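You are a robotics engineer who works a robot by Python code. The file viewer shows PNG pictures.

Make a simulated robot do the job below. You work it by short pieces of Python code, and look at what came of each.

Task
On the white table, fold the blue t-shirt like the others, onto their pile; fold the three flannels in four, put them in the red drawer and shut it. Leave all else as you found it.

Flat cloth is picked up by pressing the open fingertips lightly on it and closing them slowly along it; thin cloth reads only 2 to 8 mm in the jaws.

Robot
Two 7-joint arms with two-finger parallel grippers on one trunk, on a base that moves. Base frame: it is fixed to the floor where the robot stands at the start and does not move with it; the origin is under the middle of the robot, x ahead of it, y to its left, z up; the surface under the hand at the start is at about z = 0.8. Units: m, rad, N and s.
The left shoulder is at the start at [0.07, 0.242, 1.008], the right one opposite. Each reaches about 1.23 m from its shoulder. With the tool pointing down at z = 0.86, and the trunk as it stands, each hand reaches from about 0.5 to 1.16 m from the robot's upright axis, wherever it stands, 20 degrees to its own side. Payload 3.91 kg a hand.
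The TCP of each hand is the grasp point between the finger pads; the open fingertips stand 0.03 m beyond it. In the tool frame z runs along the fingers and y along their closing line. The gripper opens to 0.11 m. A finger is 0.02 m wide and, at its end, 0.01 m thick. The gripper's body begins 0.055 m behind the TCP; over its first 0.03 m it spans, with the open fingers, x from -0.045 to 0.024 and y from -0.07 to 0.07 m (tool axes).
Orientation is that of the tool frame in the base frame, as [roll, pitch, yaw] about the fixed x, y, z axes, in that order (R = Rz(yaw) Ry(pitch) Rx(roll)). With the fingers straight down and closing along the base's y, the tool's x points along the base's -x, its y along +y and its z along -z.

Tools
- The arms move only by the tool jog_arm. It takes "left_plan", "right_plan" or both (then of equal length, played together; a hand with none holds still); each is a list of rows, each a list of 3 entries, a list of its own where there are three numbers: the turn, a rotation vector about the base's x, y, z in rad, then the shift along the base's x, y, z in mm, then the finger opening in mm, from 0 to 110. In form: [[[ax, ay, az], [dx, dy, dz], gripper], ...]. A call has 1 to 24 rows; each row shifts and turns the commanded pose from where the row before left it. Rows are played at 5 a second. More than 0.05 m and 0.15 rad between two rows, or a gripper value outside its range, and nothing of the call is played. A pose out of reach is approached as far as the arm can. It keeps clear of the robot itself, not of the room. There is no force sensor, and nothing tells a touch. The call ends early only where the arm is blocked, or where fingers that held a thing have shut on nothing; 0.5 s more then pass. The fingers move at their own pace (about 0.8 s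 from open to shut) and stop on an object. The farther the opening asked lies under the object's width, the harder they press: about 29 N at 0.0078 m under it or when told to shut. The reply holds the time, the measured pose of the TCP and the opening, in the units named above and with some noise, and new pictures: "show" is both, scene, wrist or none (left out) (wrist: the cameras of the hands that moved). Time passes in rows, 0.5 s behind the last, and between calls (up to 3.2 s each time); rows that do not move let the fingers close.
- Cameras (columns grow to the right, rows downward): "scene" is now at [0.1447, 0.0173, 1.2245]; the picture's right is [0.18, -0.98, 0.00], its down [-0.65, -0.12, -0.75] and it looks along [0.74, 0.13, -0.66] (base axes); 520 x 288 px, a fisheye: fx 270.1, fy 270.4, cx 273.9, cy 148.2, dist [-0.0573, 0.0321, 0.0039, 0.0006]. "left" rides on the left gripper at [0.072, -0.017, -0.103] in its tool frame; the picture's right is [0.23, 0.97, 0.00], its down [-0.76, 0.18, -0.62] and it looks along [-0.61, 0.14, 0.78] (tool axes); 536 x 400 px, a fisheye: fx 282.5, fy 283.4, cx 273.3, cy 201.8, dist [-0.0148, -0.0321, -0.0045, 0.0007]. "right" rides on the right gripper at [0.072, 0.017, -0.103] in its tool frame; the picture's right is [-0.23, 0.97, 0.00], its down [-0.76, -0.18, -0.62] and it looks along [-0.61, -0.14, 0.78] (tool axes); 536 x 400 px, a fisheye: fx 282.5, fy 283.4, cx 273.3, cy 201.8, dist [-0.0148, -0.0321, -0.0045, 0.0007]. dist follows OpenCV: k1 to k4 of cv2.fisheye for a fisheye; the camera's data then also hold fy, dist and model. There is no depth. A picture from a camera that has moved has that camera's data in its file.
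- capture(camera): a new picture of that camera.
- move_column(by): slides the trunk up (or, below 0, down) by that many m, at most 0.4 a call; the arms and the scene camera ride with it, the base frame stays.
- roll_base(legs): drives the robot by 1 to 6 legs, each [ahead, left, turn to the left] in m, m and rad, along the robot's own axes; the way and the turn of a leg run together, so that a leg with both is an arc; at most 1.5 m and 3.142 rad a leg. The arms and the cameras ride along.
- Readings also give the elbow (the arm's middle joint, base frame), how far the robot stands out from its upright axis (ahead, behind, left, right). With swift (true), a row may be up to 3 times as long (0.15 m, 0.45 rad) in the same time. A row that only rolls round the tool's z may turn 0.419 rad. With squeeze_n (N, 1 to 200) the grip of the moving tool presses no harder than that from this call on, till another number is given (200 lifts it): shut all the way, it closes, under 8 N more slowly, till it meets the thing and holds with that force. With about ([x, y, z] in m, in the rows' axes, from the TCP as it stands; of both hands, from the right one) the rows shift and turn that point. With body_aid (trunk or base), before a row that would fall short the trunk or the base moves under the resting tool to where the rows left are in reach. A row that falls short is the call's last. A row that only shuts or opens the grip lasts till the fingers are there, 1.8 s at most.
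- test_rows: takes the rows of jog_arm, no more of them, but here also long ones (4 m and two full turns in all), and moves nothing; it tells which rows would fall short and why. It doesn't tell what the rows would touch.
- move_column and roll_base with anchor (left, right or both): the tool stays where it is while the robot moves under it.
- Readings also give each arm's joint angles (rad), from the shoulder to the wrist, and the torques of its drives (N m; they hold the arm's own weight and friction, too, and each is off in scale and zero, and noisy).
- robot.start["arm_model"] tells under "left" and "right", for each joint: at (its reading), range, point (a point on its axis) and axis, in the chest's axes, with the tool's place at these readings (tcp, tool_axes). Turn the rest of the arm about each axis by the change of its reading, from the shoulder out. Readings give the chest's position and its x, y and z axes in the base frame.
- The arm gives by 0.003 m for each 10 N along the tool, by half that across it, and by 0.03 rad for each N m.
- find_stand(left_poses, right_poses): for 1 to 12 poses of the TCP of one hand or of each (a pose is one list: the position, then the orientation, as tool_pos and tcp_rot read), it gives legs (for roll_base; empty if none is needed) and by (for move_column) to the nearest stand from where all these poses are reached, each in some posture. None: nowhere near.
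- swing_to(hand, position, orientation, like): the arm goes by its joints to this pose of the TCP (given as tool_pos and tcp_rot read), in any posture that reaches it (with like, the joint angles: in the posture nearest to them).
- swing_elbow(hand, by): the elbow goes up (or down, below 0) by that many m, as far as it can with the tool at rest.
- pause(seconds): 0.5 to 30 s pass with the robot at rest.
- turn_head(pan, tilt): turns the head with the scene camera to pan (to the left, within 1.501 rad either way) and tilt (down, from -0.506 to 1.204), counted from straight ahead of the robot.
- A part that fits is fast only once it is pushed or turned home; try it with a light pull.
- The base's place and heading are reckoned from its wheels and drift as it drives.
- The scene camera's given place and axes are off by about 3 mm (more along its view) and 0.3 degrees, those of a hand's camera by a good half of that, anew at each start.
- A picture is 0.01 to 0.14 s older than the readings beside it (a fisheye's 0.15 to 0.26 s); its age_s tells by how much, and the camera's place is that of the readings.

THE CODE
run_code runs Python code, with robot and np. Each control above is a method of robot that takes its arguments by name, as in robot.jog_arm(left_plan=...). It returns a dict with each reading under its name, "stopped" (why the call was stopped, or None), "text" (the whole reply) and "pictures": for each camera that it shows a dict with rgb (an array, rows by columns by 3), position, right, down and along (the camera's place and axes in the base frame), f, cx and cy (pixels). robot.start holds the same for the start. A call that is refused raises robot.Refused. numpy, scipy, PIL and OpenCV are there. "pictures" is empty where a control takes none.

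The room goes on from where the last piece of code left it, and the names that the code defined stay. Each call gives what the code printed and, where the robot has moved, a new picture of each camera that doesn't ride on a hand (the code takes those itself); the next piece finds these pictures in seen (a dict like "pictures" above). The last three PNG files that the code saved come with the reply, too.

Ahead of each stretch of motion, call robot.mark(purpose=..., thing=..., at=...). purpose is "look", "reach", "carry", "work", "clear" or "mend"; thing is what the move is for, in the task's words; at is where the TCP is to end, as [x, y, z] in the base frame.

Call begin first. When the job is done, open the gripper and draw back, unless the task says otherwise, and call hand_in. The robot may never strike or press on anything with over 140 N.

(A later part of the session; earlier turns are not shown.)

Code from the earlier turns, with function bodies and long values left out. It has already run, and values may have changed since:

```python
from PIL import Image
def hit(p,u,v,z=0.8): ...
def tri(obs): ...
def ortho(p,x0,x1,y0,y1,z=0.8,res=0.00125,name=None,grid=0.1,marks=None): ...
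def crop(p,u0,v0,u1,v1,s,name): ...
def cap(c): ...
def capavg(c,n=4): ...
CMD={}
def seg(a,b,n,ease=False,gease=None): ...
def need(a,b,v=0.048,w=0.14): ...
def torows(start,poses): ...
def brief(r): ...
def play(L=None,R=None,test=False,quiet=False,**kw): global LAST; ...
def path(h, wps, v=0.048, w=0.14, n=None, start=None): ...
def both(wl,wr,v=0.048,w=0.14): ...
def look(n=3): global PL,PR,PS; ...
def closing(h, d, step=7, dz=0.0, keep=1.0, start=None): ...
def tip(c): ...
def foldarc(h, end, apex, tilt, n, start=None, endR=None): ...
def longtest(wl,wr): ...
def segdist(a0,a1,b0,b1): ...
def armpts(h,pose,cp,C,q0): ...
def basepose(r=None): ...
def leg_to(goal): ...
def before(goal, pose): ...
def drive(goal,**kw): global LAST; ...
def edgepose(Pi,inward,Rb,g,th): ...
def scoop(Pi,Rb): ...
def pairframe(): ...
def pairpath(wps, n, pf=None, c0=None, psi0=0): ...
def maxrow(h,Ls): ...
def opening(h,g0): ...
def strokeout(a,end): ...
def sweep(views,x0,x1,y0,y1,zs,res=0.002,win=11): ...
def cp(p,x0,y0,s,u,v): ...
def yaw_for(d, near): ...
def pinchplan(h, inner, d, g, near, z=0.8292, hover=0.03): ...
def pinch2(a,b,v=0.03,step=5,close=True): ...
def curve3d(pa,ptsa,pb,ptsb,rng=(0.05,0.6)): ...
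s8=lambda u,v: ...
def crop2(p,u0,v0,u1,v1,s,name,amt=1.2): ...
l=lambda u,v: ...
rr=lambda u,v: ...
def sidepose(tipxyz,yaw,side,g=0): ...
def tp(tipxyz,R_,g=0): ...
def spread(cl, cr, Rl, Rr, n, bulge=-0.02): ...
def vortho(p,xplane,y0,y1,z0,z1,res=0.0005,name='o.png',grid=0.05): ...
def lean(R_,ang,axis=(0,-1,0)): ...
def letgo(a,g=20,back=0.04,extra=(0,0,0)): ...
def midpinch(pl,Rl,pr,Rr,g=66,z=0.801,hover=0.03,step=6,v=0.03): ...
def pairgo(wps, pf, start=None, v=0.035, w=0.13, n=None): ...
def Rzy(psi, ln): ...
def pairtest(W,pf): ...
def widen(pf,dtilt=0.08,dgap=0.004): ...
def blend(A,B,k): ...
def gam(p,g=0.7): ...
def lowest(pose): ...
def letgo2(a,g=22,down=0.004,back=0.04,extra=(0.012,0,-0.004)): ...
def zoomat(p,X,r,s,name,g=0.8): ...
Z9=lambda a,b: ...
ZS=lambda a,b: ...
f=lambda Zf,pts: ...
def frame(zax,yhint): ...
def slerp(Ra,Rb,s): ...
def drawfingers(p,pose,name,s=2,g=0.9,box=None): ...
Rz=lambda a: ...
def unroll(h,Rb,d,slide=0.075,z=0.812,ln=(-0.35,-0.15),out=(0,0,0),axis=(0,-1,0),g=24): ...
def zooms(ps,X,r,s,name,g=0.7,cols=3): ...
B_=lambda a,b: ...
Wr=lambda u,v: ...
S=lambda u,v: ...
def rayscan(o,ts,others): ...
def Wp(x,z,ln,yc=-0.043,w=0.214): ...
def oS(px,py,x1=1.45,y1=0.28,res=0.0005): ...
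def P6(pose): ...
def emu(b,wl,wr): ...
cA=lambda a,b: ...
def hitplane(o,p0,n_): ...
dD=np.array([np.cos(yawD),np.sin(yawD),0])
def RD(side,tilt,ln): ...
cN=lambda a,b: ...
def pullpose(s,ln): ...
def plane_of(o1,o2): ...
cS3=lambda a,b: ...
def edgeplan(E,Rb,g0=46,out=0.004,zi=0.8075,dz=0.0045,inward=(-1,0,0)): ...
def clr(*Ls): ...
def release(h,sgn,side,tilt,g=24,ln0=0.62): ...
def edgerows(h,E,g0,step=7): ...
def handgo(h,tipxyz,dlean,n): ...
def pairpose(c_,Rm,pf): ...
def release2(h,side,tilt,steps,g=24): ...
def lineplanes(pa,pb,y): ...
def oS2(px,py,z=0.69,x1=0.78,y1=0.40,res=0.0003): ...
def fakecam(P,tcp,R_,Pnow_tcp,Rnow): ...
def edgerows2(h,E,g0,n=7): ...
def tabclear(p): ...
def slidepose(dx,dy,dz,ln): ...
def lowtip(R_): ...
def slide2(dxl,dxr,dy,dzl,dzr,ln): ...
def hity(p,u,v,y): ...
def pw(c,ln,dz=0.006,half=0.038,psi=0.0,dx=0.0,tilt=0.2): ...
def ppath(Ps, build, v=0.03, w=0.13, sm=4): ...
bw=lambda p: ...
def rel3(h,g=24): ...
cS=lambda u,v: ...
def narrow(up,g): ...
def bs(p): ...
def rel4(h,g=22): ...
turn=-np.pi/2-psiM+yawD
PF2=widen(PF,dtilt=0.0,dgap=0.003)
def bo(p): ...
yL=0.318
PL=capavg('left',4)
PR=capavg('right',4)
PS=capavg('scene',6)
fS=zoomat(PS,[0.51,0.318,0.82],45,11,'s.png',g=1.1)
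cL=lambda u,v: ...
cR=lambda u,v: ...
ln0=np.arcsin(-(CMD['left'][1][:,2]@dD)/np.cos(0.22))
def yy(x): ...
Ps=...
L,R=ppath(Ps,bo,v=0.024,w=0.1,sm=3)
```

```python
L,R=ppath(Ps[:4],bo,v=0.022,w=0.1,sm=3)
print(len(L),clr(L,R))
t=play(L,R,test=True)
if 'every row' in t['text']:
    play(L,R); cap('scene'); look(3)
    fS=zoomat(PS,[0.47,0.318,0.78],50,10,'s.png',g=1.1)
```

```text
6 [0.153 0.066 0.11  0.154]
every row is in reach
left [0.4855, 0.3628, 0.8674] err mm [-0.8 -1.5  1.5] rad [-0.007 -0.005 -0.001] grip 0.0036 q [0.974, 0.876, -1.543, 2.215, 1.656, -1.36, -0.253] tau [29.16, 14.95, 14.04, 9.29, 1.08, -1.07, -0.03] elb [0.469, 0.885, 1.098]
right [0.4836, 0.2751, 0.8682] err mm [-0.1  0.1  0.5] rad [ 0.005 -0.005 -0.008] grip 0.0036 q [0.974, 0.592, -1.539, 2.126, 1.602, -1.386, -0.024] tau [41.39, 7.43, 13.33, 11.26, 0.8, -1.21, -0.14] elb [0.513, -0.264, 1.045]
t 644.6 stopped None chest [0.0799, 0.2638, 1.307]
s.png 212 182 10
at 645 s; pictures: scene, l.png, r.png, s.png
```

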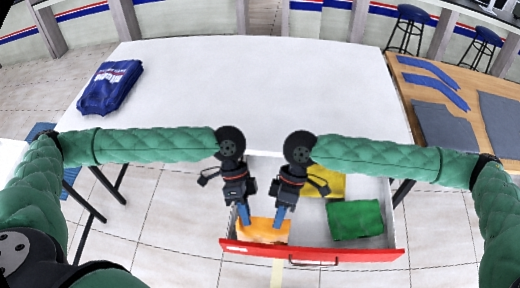

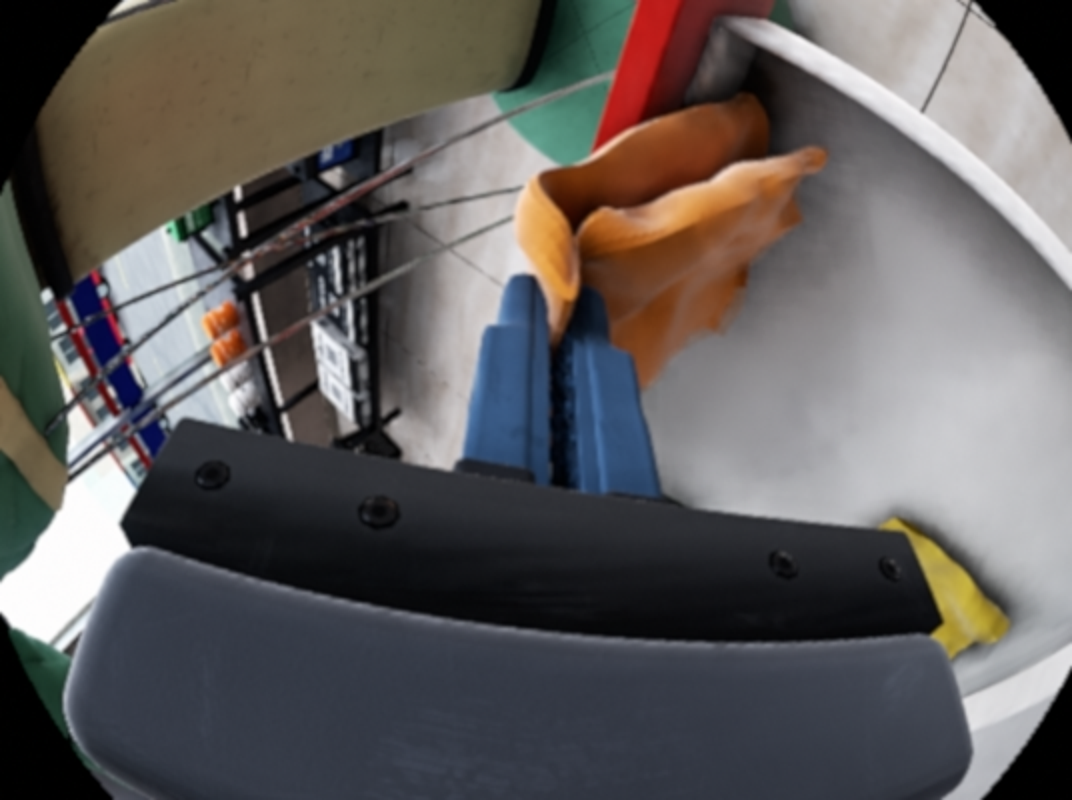

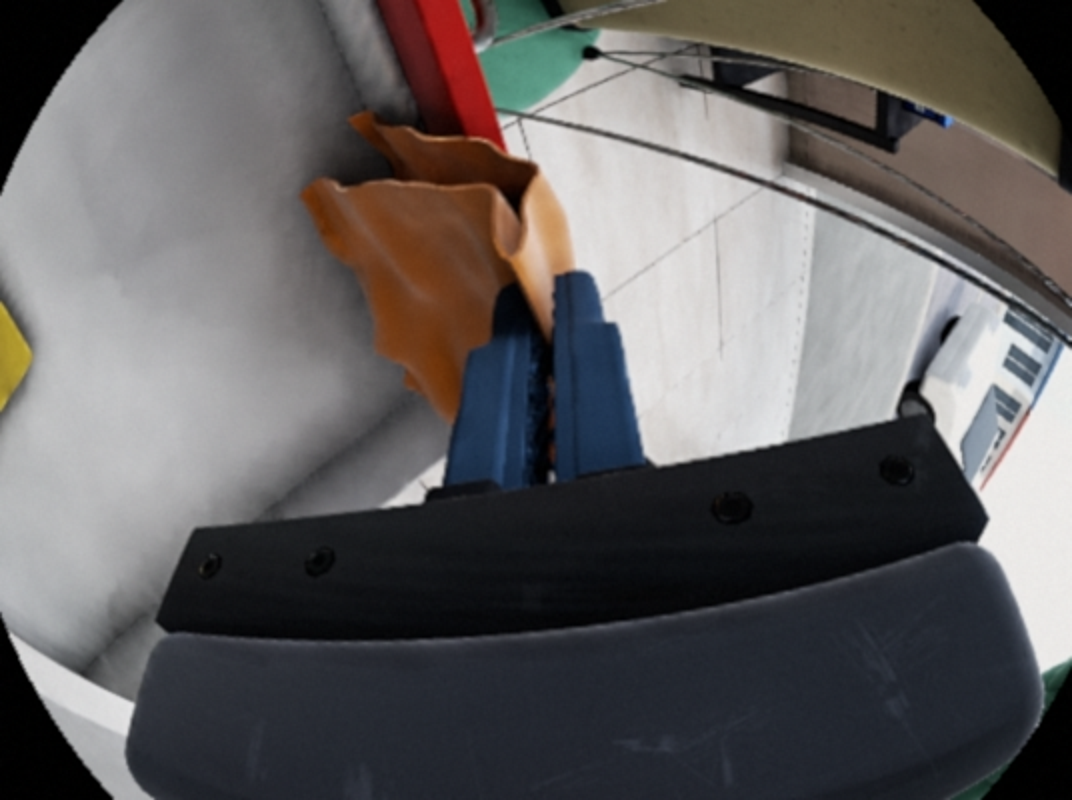

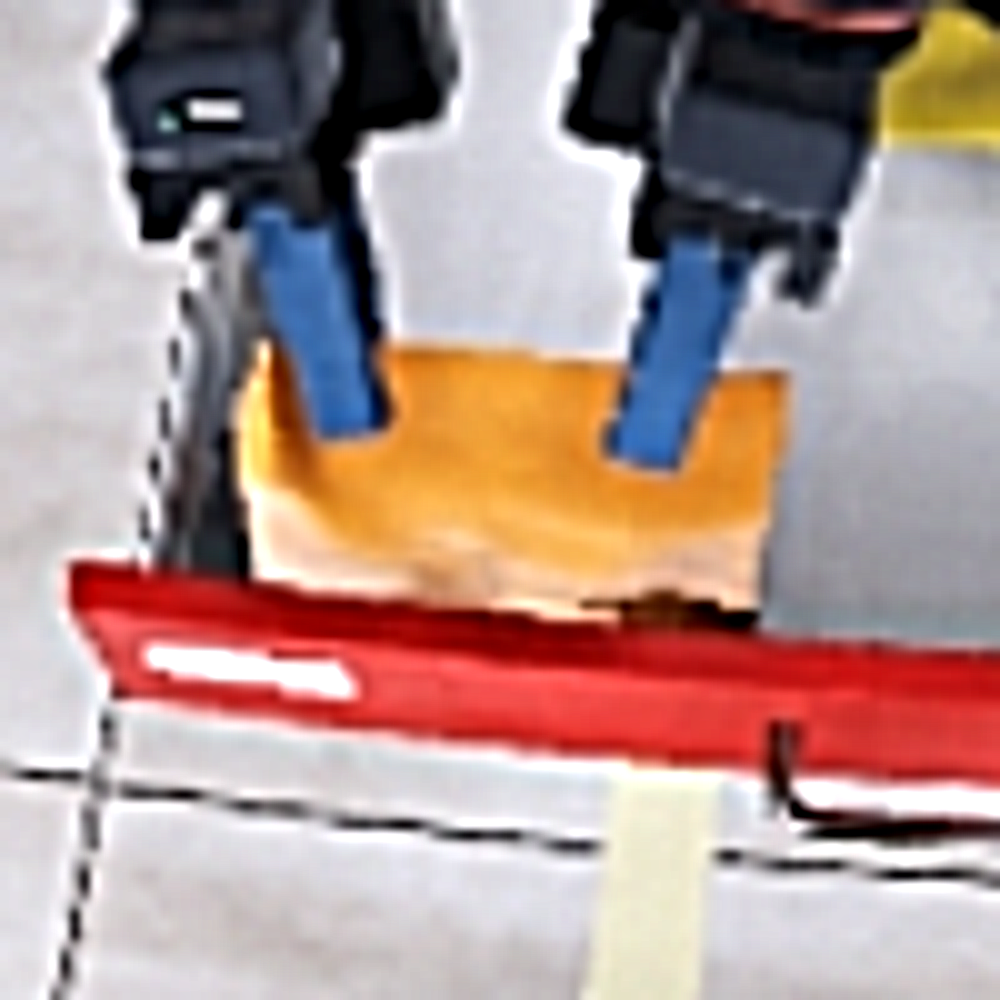

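```python
Ps2=[Ps[3],[0.474,yy(0.474),0.824,turn,0.62],[0.522,yy(0.522),0.803,turn,0.62],[0.575,yy(0.575),0.765,turn,0.52],[0.612,yy(0.612),0.733,turn,0.35],[0.642,yy(0.642),0.709,turn,0.15]]
L,R=ppath(Ps2,bo,v=0.024,w=0.1,sm=3)
print(len(L),clr(L,R))
t=play(L,R,test=True)
if 'every row' in t['text'] and clr(L,R).min()>0.01:
    play(L,R); look(4)
    fS=zoomat(PS,[0.56,0.318,0.70],50,10,'s.png',g=1.1)
```

```text
11 [0.022 0.056 0.042 0.025]
every row is in reach
left [0.6469, 0.356, 0.7396] err mm [-1.  -2.2  1.9] rad [-0.007  0.003 -0.008] grip 0.0034 q [0.956, 0.777, -1.585, 1.932, 1.223, -1.164, -0.412] tau [32.83, 14.5, 14.71, 8.32, 0.46, -0.66, 0.09] elb [0.494, 0.845, 1.069]
right [0.6444, 0.2687, 0.7383] err mm [-0.4 -0.2  0.1] rad [0.006 0.002 0.004] grip 0.0036 q [0.977, 0.545, -1.609, 1.854, 1.171, -1.208, -0.232] tau [44.02, 5.67, 13.67, 9.9, 0.2, -0.63, 0.03] elb [0.523, -0.243, 1.036]
t 647.9 stopped None chest [0.0812, 0.2634, 1.3059]
s.png 215 165 10
at 648 s; pictures: scene, l.png, r.png, s.png
```

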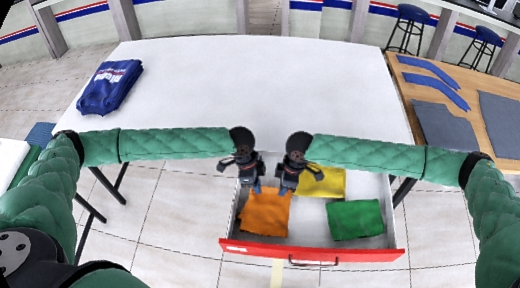

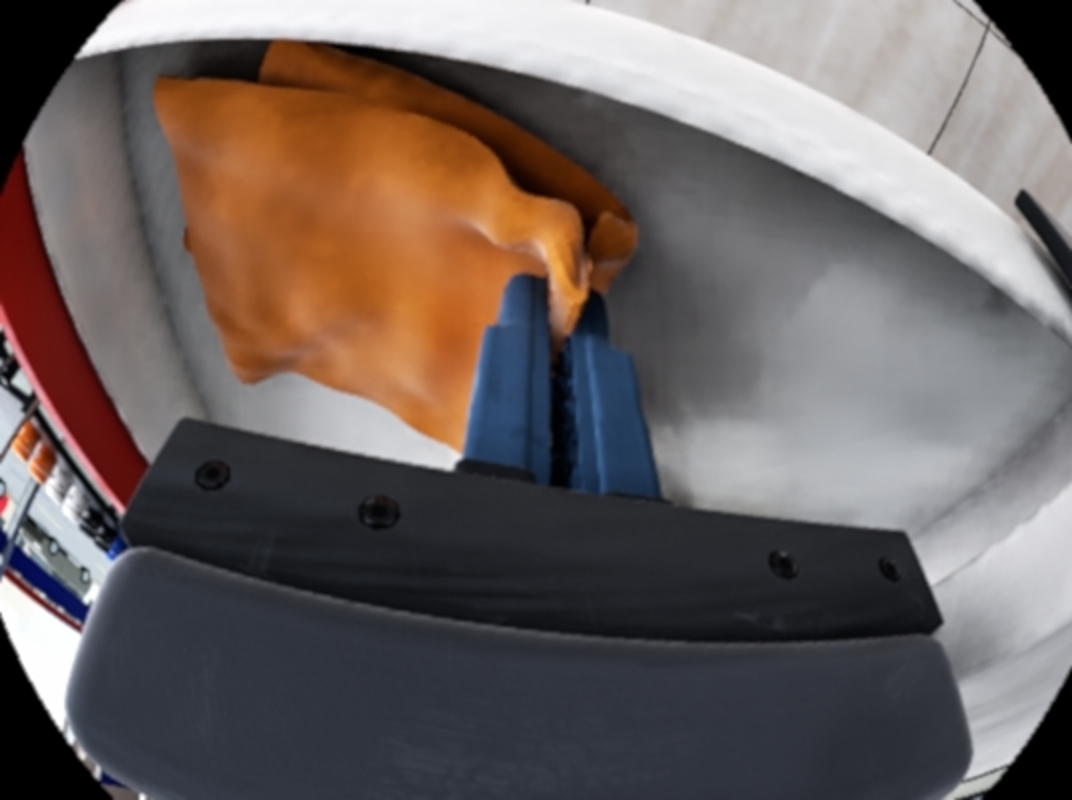

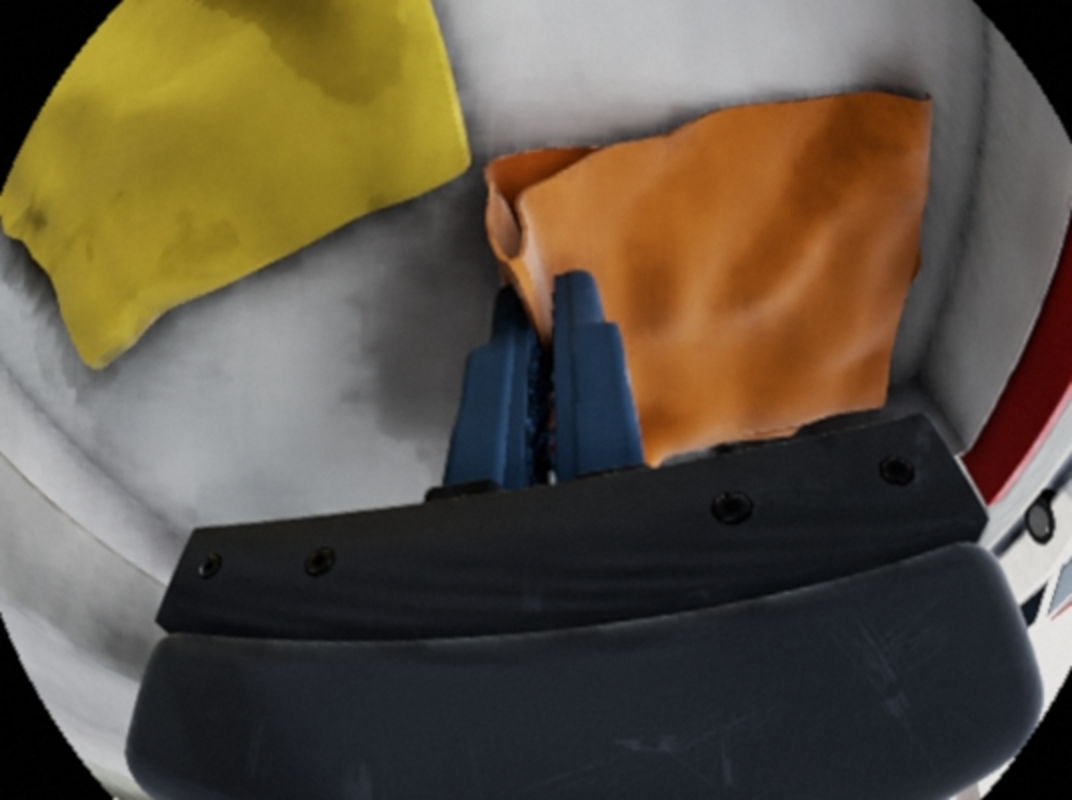

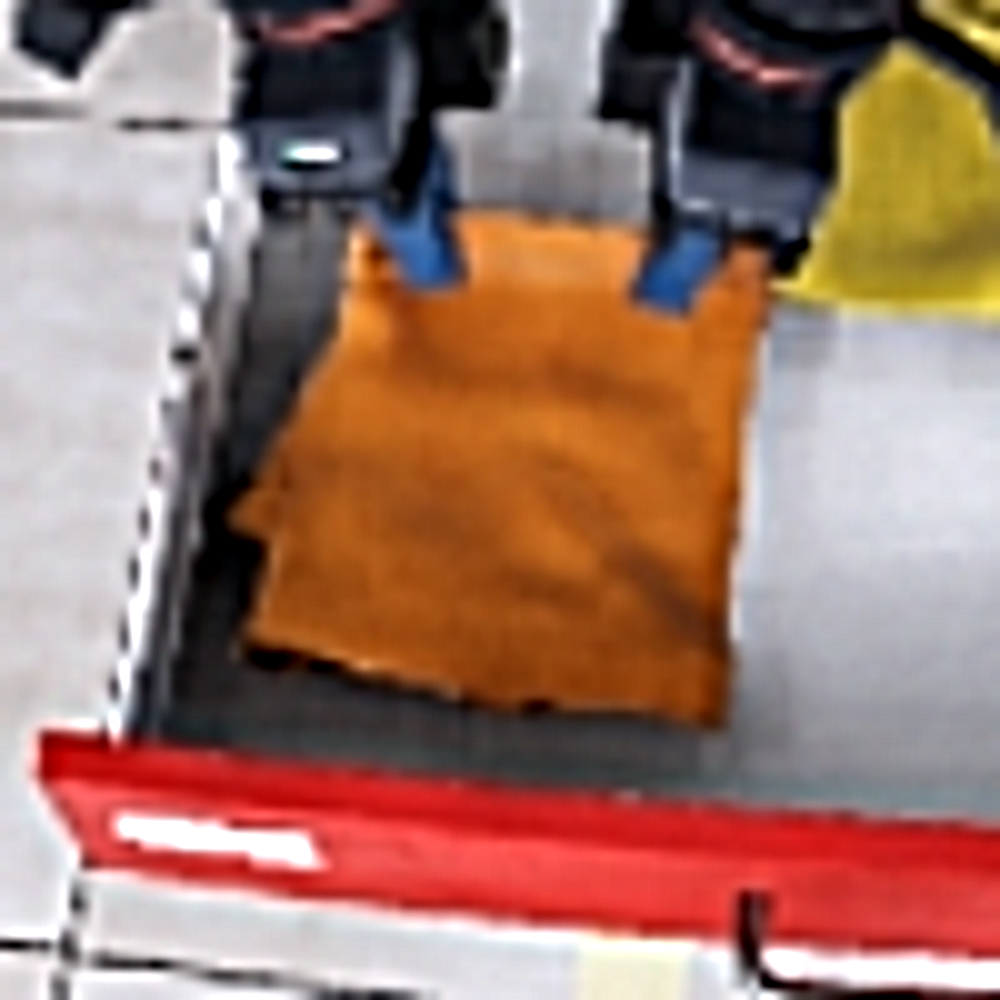

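```python
PL=capavg('left',8);PR=capavg('right',6)
A=ortho(gam(PL,0.7),0.44,0.70,0.20,0.44,z=0.688,res=0.0004,grid=0.02); B=ortho(gam(PR,0.8),0.44,0.70,0.20,0.44,z=0.688,res=0.0004,grid=0.02)
W=Image.new('RGB',(1200,650)); W.paste(A,(0,0)); W.paste(B,(600,0)); W.save('o.png')
crop2(gam(PL,0.6),60,5,340,200,5,'l.png')
```

```text
at 648 s; pictures: o.png, l.png
```

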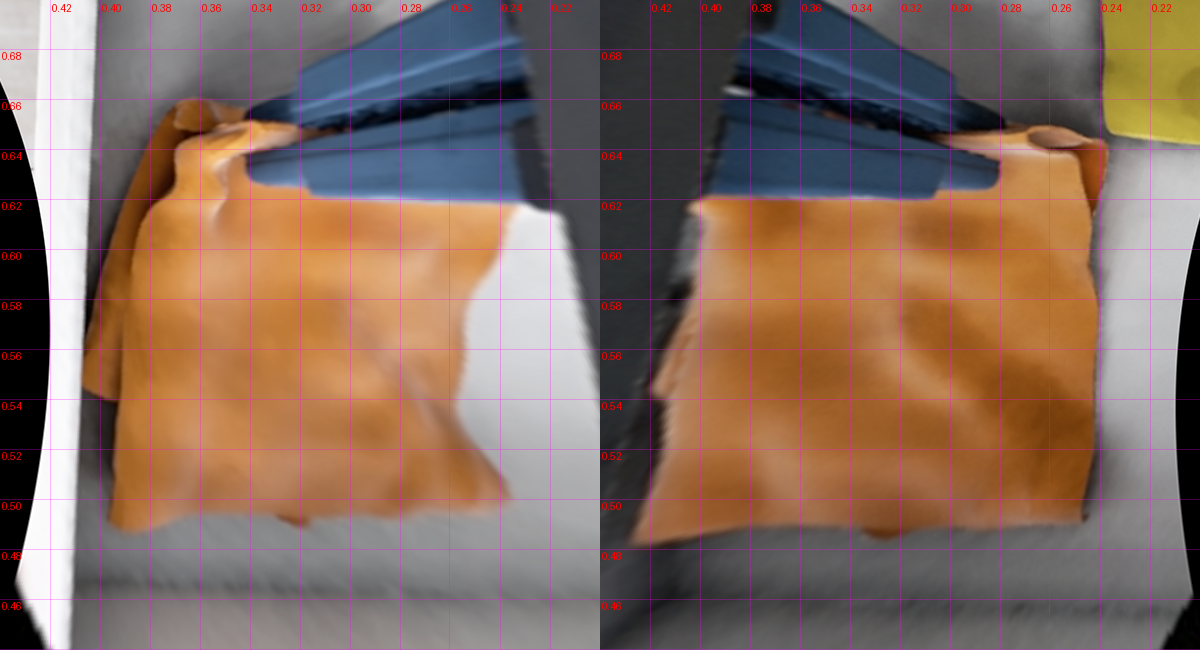

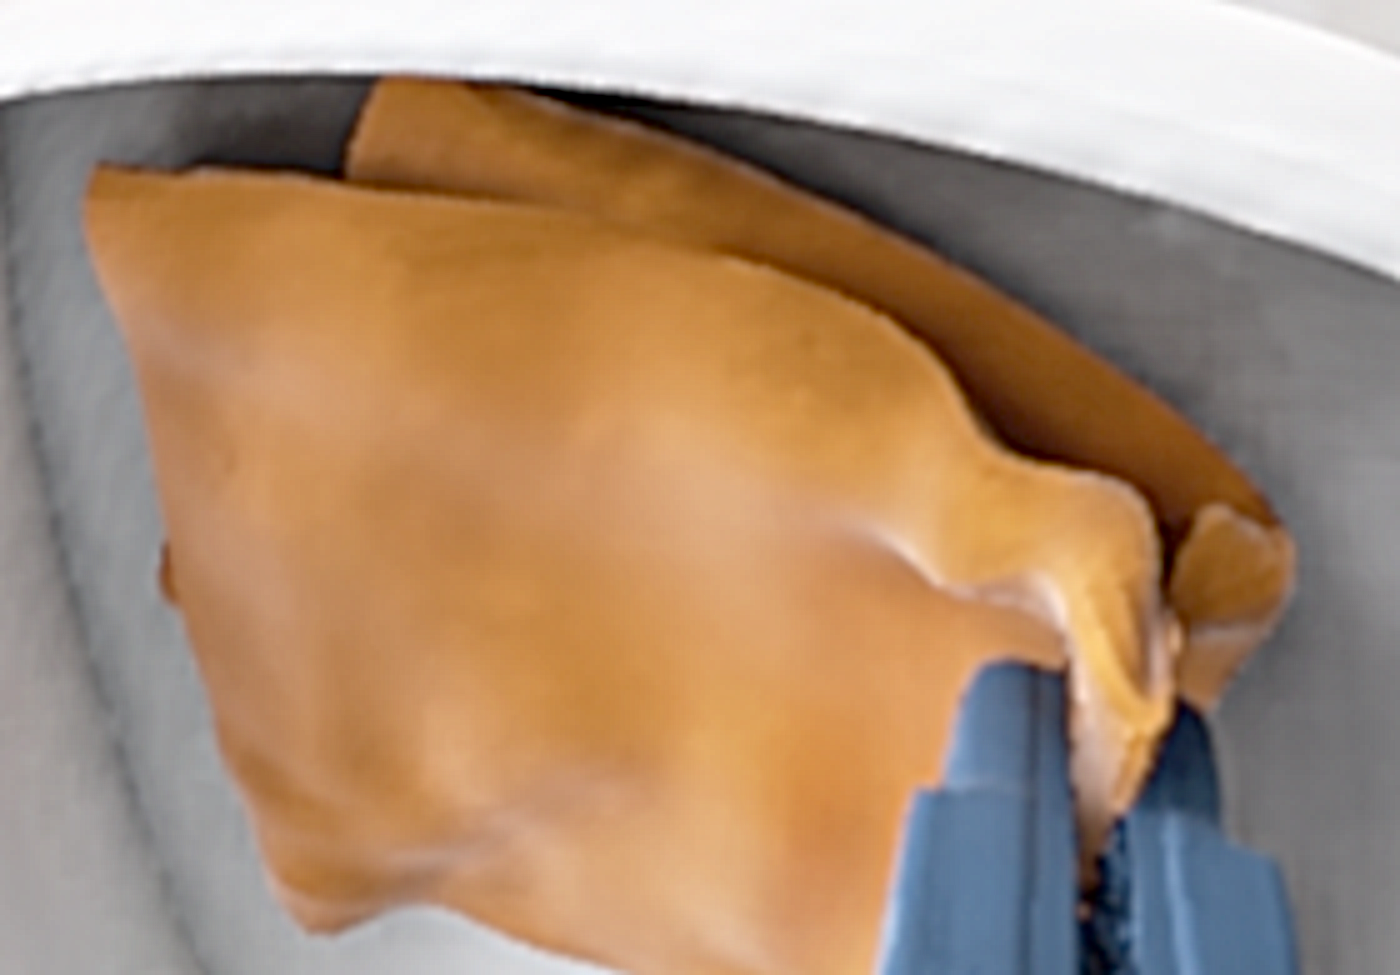

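```python
Ps3=[Ps2[-1],[0.665,yy(0.665)+0.004,0.712,turn,-0.03],[0.69,yy(0.69)+0.007,0.712,turn,-0.24]]
L,R=ppath(Ps3,bo,v=0.014,w=0.1,sm=3)
print(len(L),clr(L,R))
t=play(L,R,test=True)
if 'every row' in t['text'] and clr(L,R).min()>0.008:
    play(L,R); look(6)
    A=ortho(gam(PL,0.7),0.46,0.74,0.20,0.44,z=0.688,res=0.0004,grid=0.02); B=ortho(gam(PR,0.8),0.46,0.74,0.20,0.44,z=0.688,res=0.0004,grid=0.02)
    W=Image.new('RGB',(1200,700)); W.paste(A,(0,0)); W.paste(B,(600,0)); W.save('o.png')
    crop(gam(PL,0.7),0,0,536,400,2,'l.png');crop(gam(PR,0.8),0,0,536,400,2,'r.png')
```

```text
5 [0.01  0.144 0.036 0.027]
every row is in reach
left [0.6834, 0.3611, 0.7415] err mm [-1.2 -2.4  0.7] rad [-0.002  0.003 -0.002] grip 0.0034 q [0.922, 0.806, -1.583, 2.0, 0.763, -1.065, -0.264] tau [32.24, 15.07, 15.66, 8.38, 0.21, -0.52, 0.16] elb [0.477, 0.858, 1.064]
right [0.681, 0.2739, 0.7398] err mm [-0.5 -0.4 -0.3] rad [ 0.005 -0.001  0.003] grip 0.0036 q [0.972, 0.552, -1.648, 1.913, 0.717, -1.133, -0.087] tau [42.46, 6.79, 14.65, 9.49, -0.23, -0.42, -0.26] elb [0.519, -0.246, 1.034]
t 649.4 stopped None chest [0.0807, 0.2638, 1.3064]
at 649 s; pictures: scene, o.png, l.png, r.png
```

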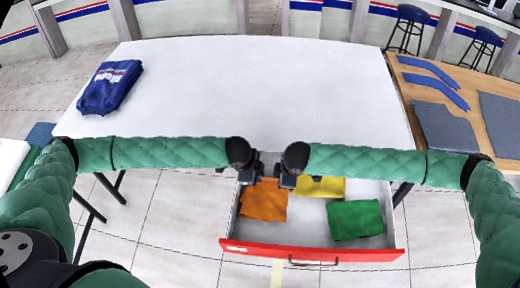

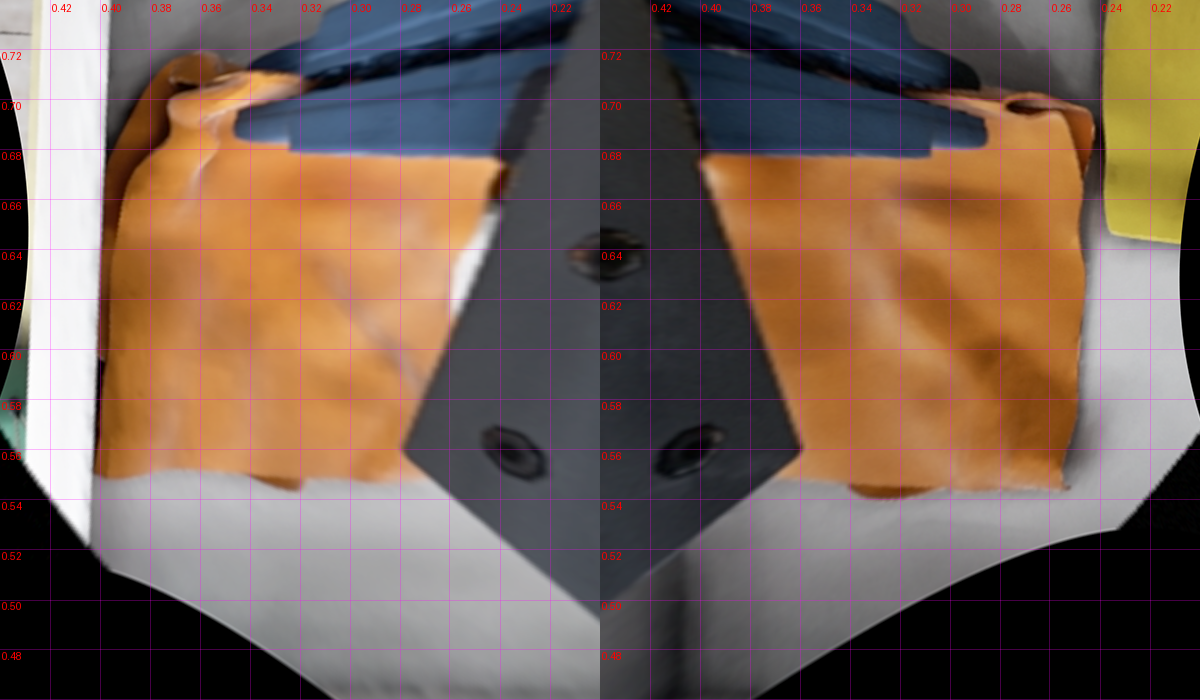

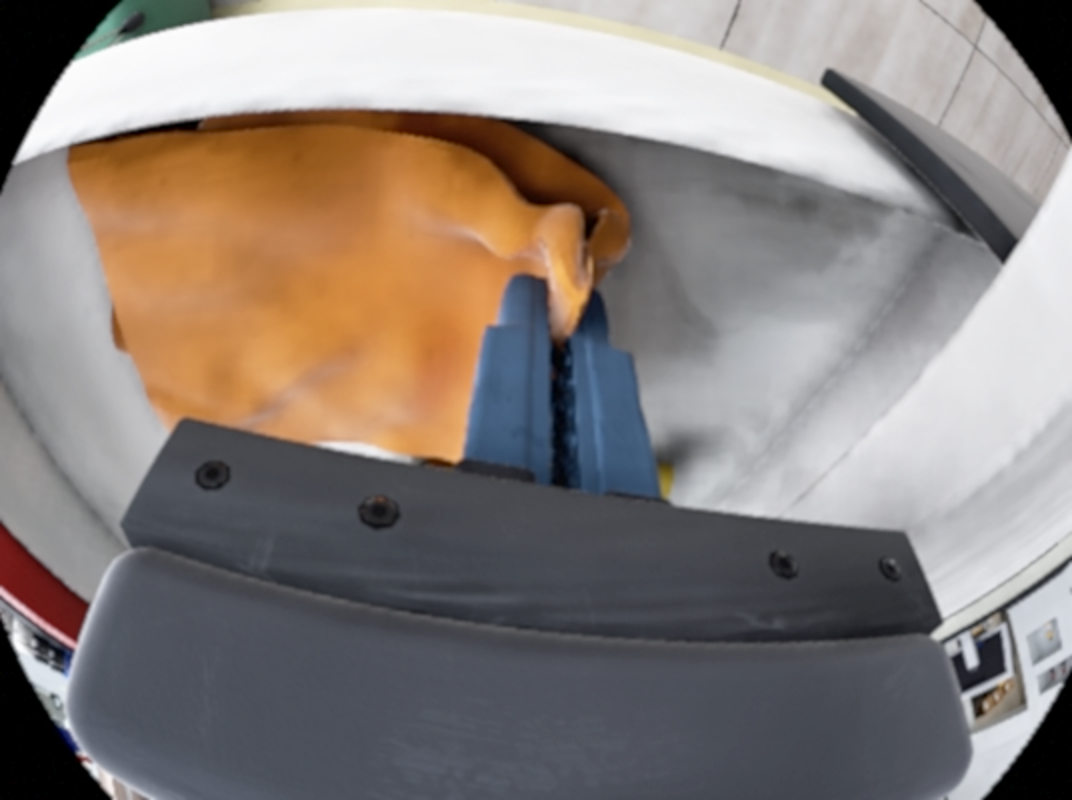

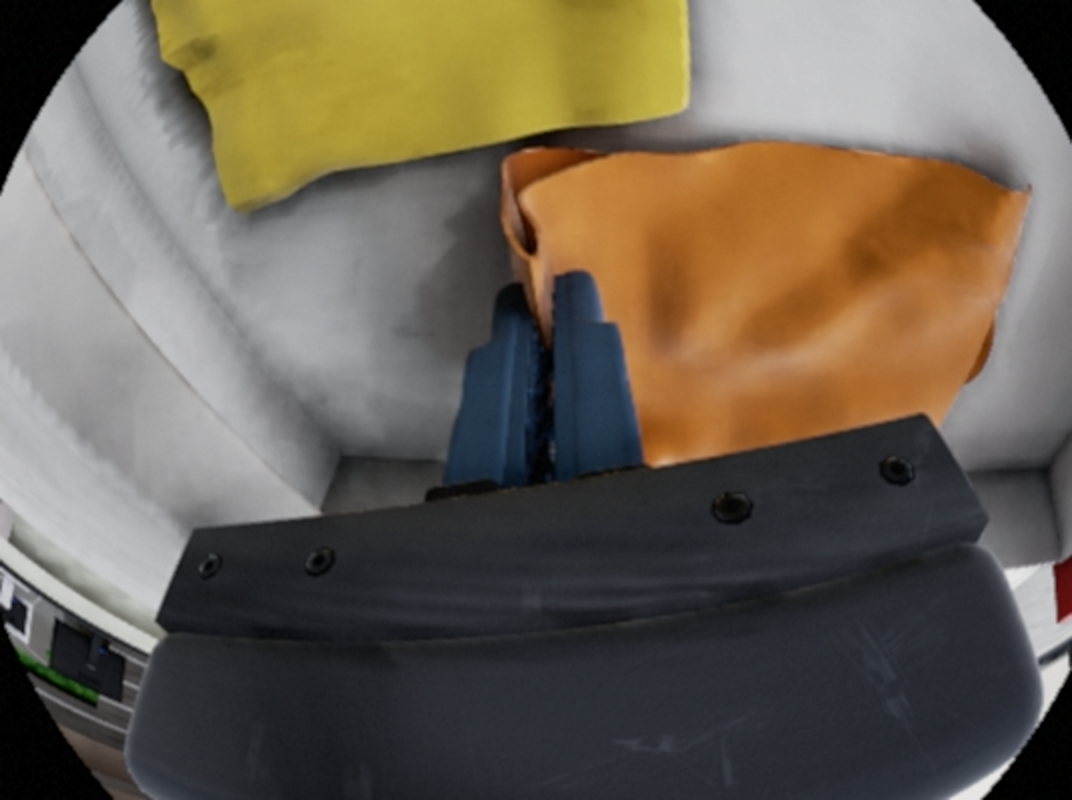

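```python
def bg(p):
    a,b=pairpose(p[:3],Rzy(p[3],p[4]),PF2); return [a[0],a[1],float(p[5])],[b[0],b[1],float(p[5])]
y9=yy(0.69)+0.007
ps=[bg([0.691,y9,0.709,turn,-0.26,0]),bg([0.694,y9,0.710,turn,-0.29,20]),bg([0.696,y9,0.716,turn,-0.31,42]),bg([0.695,y9,0.726,turn,-0.31,60]),bg([0.688,y9,0.745,turn,-0.28,60])]
L=[p[0] for p in ps];R=[p[1] for p in ps]
print(clr(L,R),[lowest(x)[1] for x in L])
t=play(L,R,test=True)
if 'every row' in t['text'] and clr(L,R).min()>0.006:
    robot.mark(purpose='clear',thing='orange flannel',at=list(map(float,R[-1][0])))
    play(L,R); look(6)
    A=ortho(gam(PL,0.7),0.48,0.76,0.20,0.44,z=0.688,res=0.0004,grid=0.02); B=ortho(gam(PR,0.8),0.48,0.76,0.20,0.44,z=0.688,res=0.0004,grid=0.02)
    W=Image.new('RGB',(1200,700)); W.paste(A,(0,0)); W.paste(B,(600,0)); W.save('o.png')
    crop(gam(PL,0.7),0,0,536,400,2,'l.png');crop(gam(PR,0.8),0,0,536,400,2,'r.png')
```

```text
[0.01  0.15  0.03  0.022] [np.float64(0.7048), np.float64(0.7027), np.float64(0.705), np.float64(0.7122), np.float64(0.7323)]
every row is in reach
left [0.6807, 0.3626, 0.7744] err mm [-0.7 -0.9  0.8] rad [ 0.002 -0.004  0.   ] grip 0.0602 q [0.949, 0.829, -1.581, 2.066, 0.726, -1.1, -0.225] tau [30.5, 11.75, 15.49, 9.01, 0.56, 0.14, -0.01] elb [0.477, 0.867, 1.078]
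right [0.6784, 0.2733, 0.7722] err mm [-0.  -1.  -0.5] rad [-0.001 -0.001 -0.001] grip 0.06 q [0.991, 0.565, -1.632, 1.974, 0.691, -1.183, -0.058] tau [44.08, 1.95, 13.93, 11.06, 0.17, 0.04, -0.13] elb [0.522, -0.252, 1.043]
t 650.9 stopped None chest [0.0807, 0.2635, 1.3059]
at 651 s; pictures: scene, o.png, l.png, r.png
```

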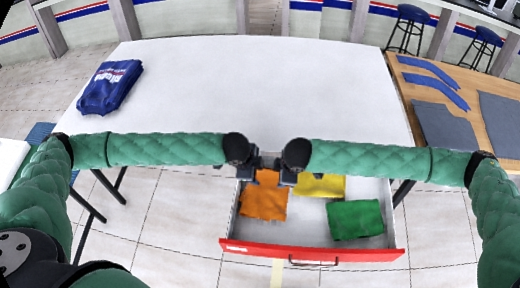

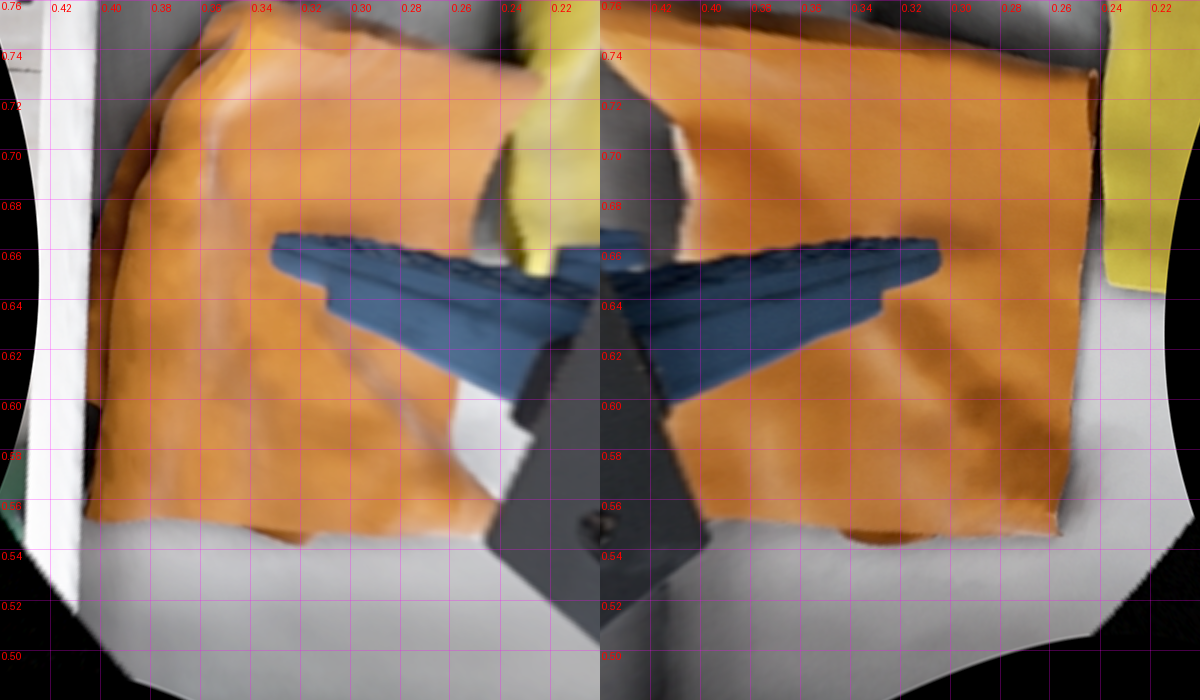

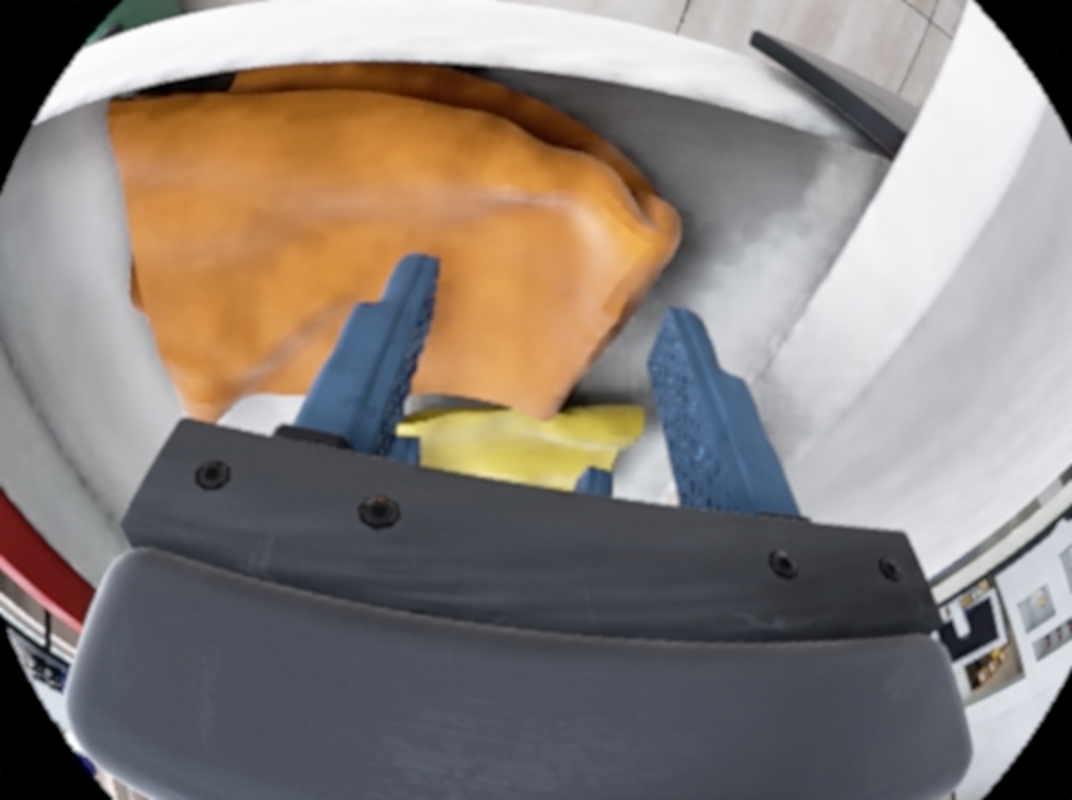

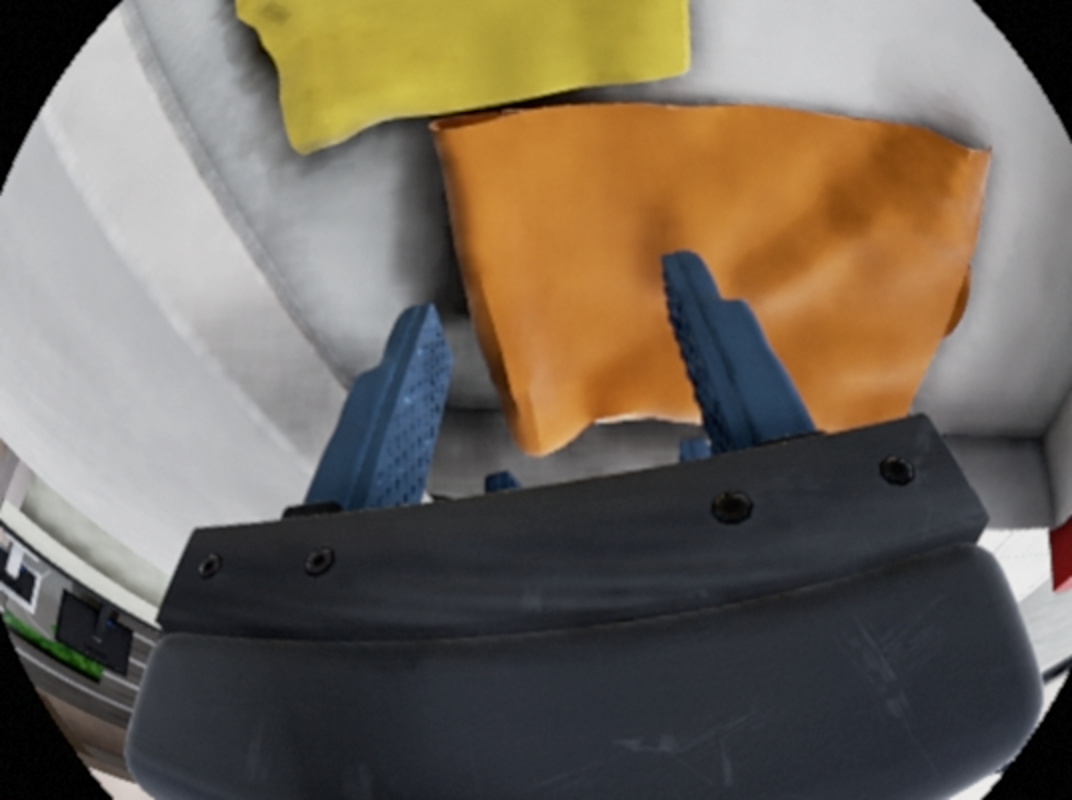

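```python
def pinpose(side,pxy,zlow,ln,g,tilt=0.2):
    R_=RD(side,tilt,ln); cdir=R_[:,1]*np.sign(R_[:,1]@dD)   # toward the far finger
    low=min((R_[:,0]*a-cdir*b)[2] for a in (-0.01,0.01) for b in (0,0.01))
    Pn=np.array([pxy[0],pxy[1],zlow-low])
    return tp(Pn+cdir*g/2000,R_,g)
zl=0.6852
def sl(dx,z,ln=0.28,g=56): 
    return pinpose(-1,np.array([0.660,0.355])+dD[:2]*dx,z,ln,g),pinpose(1,np.array([0.657,0.277])+dD[:2]*dx,z+0.0005,ln,g)
ps=[sl(0,0.712),sl(0,0.694),sl(0,zl),sl(-0.006,zl),sl(-0.02,zl),sl(-0.038,zl),sl(-0.055,zl),sl(-0.065,zl),sl(-0.065,0.70,0.24,58),sl(-0.058,0.722,0.15,62),sl(-0.048,0.738,0.05,62)]
L=[p[0] for p in ps];R=[p[1] for p in ps]
print(clr(L,R),[lowest(x)[1] for x in L],maxrow('left',L))
t=play(L,R,test=True)
if 'every row' in t['text'] and clr(L,R)[:3].min()>0.006:
    robot.mark(purpose='mend',thing='orange flannel: square its halves',at=list(map(float,L[7][0])))
    play(L,R); look(6)
    A=ortho(gam(PL,0.7),0.44,0.72,0.20,0.44,z=0.688,res=0.0004,grid=0.02); B=ortho(gam(PR,0.8),0.44,0.72,0.20,0.44,z=0.688,res=0.0004,grid=0.02)
    W=Image.new('RGB',(1200,700)); W.paste(A,(0,0)); W.paste(B,(600,0)); W.save('o.png')
    crop(gam(PL,0.7),0,0,536,400,2,'l.png');crop(gam(PR,0.8),0,0,536,400,2,'r.png')
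```

```text
[0.017 0.078 0.024 0.005] [np.float64(0.712), np.float64(0.694), np.float64(0.6852), np.float64(0.6852), np.float64(0.6852), np.float64(0.6852), np.float64(0.6852), np.float64(0.6852), np.float64(0.7), np.float64(0.722), np.float64(0.738)] (np.float64(22.9), np.float64(0.1))
every row is in reach
left [0.6408, 0.3607, 0.7715] err mm [-0.9 -0.9  0.1] rad [-0.002 -0.002 -0.001] grip 0.0622 q [0.958, 0.822, -1.583, 2.066, 0.972, -1.164, -0.276] tau [31.73, 11.88, 15.83, 9.3, 0.61, -0.11, 0.09] elb [0.481, 0.864, 1.08]
right [0.6381, 0.2708, 0.7716] err mm [-0.2 -0.9 -0.3] rad [-0.001 -0.002 -0.004] grip 0.062 q [0.997, 0.564, -1.627, 1.981, 0.934, -1.241, -0.089] tau [44.4, 4.27, 15.5, 9.92, 0.06, -0.25, 0.02] elb [0.523, -0.251, 1.047]
t 653.5 stopped None chest [0.0815, 0.2636, 1.3072]
at 653 s; pictures: scene, o.png, l.png, r.png
```

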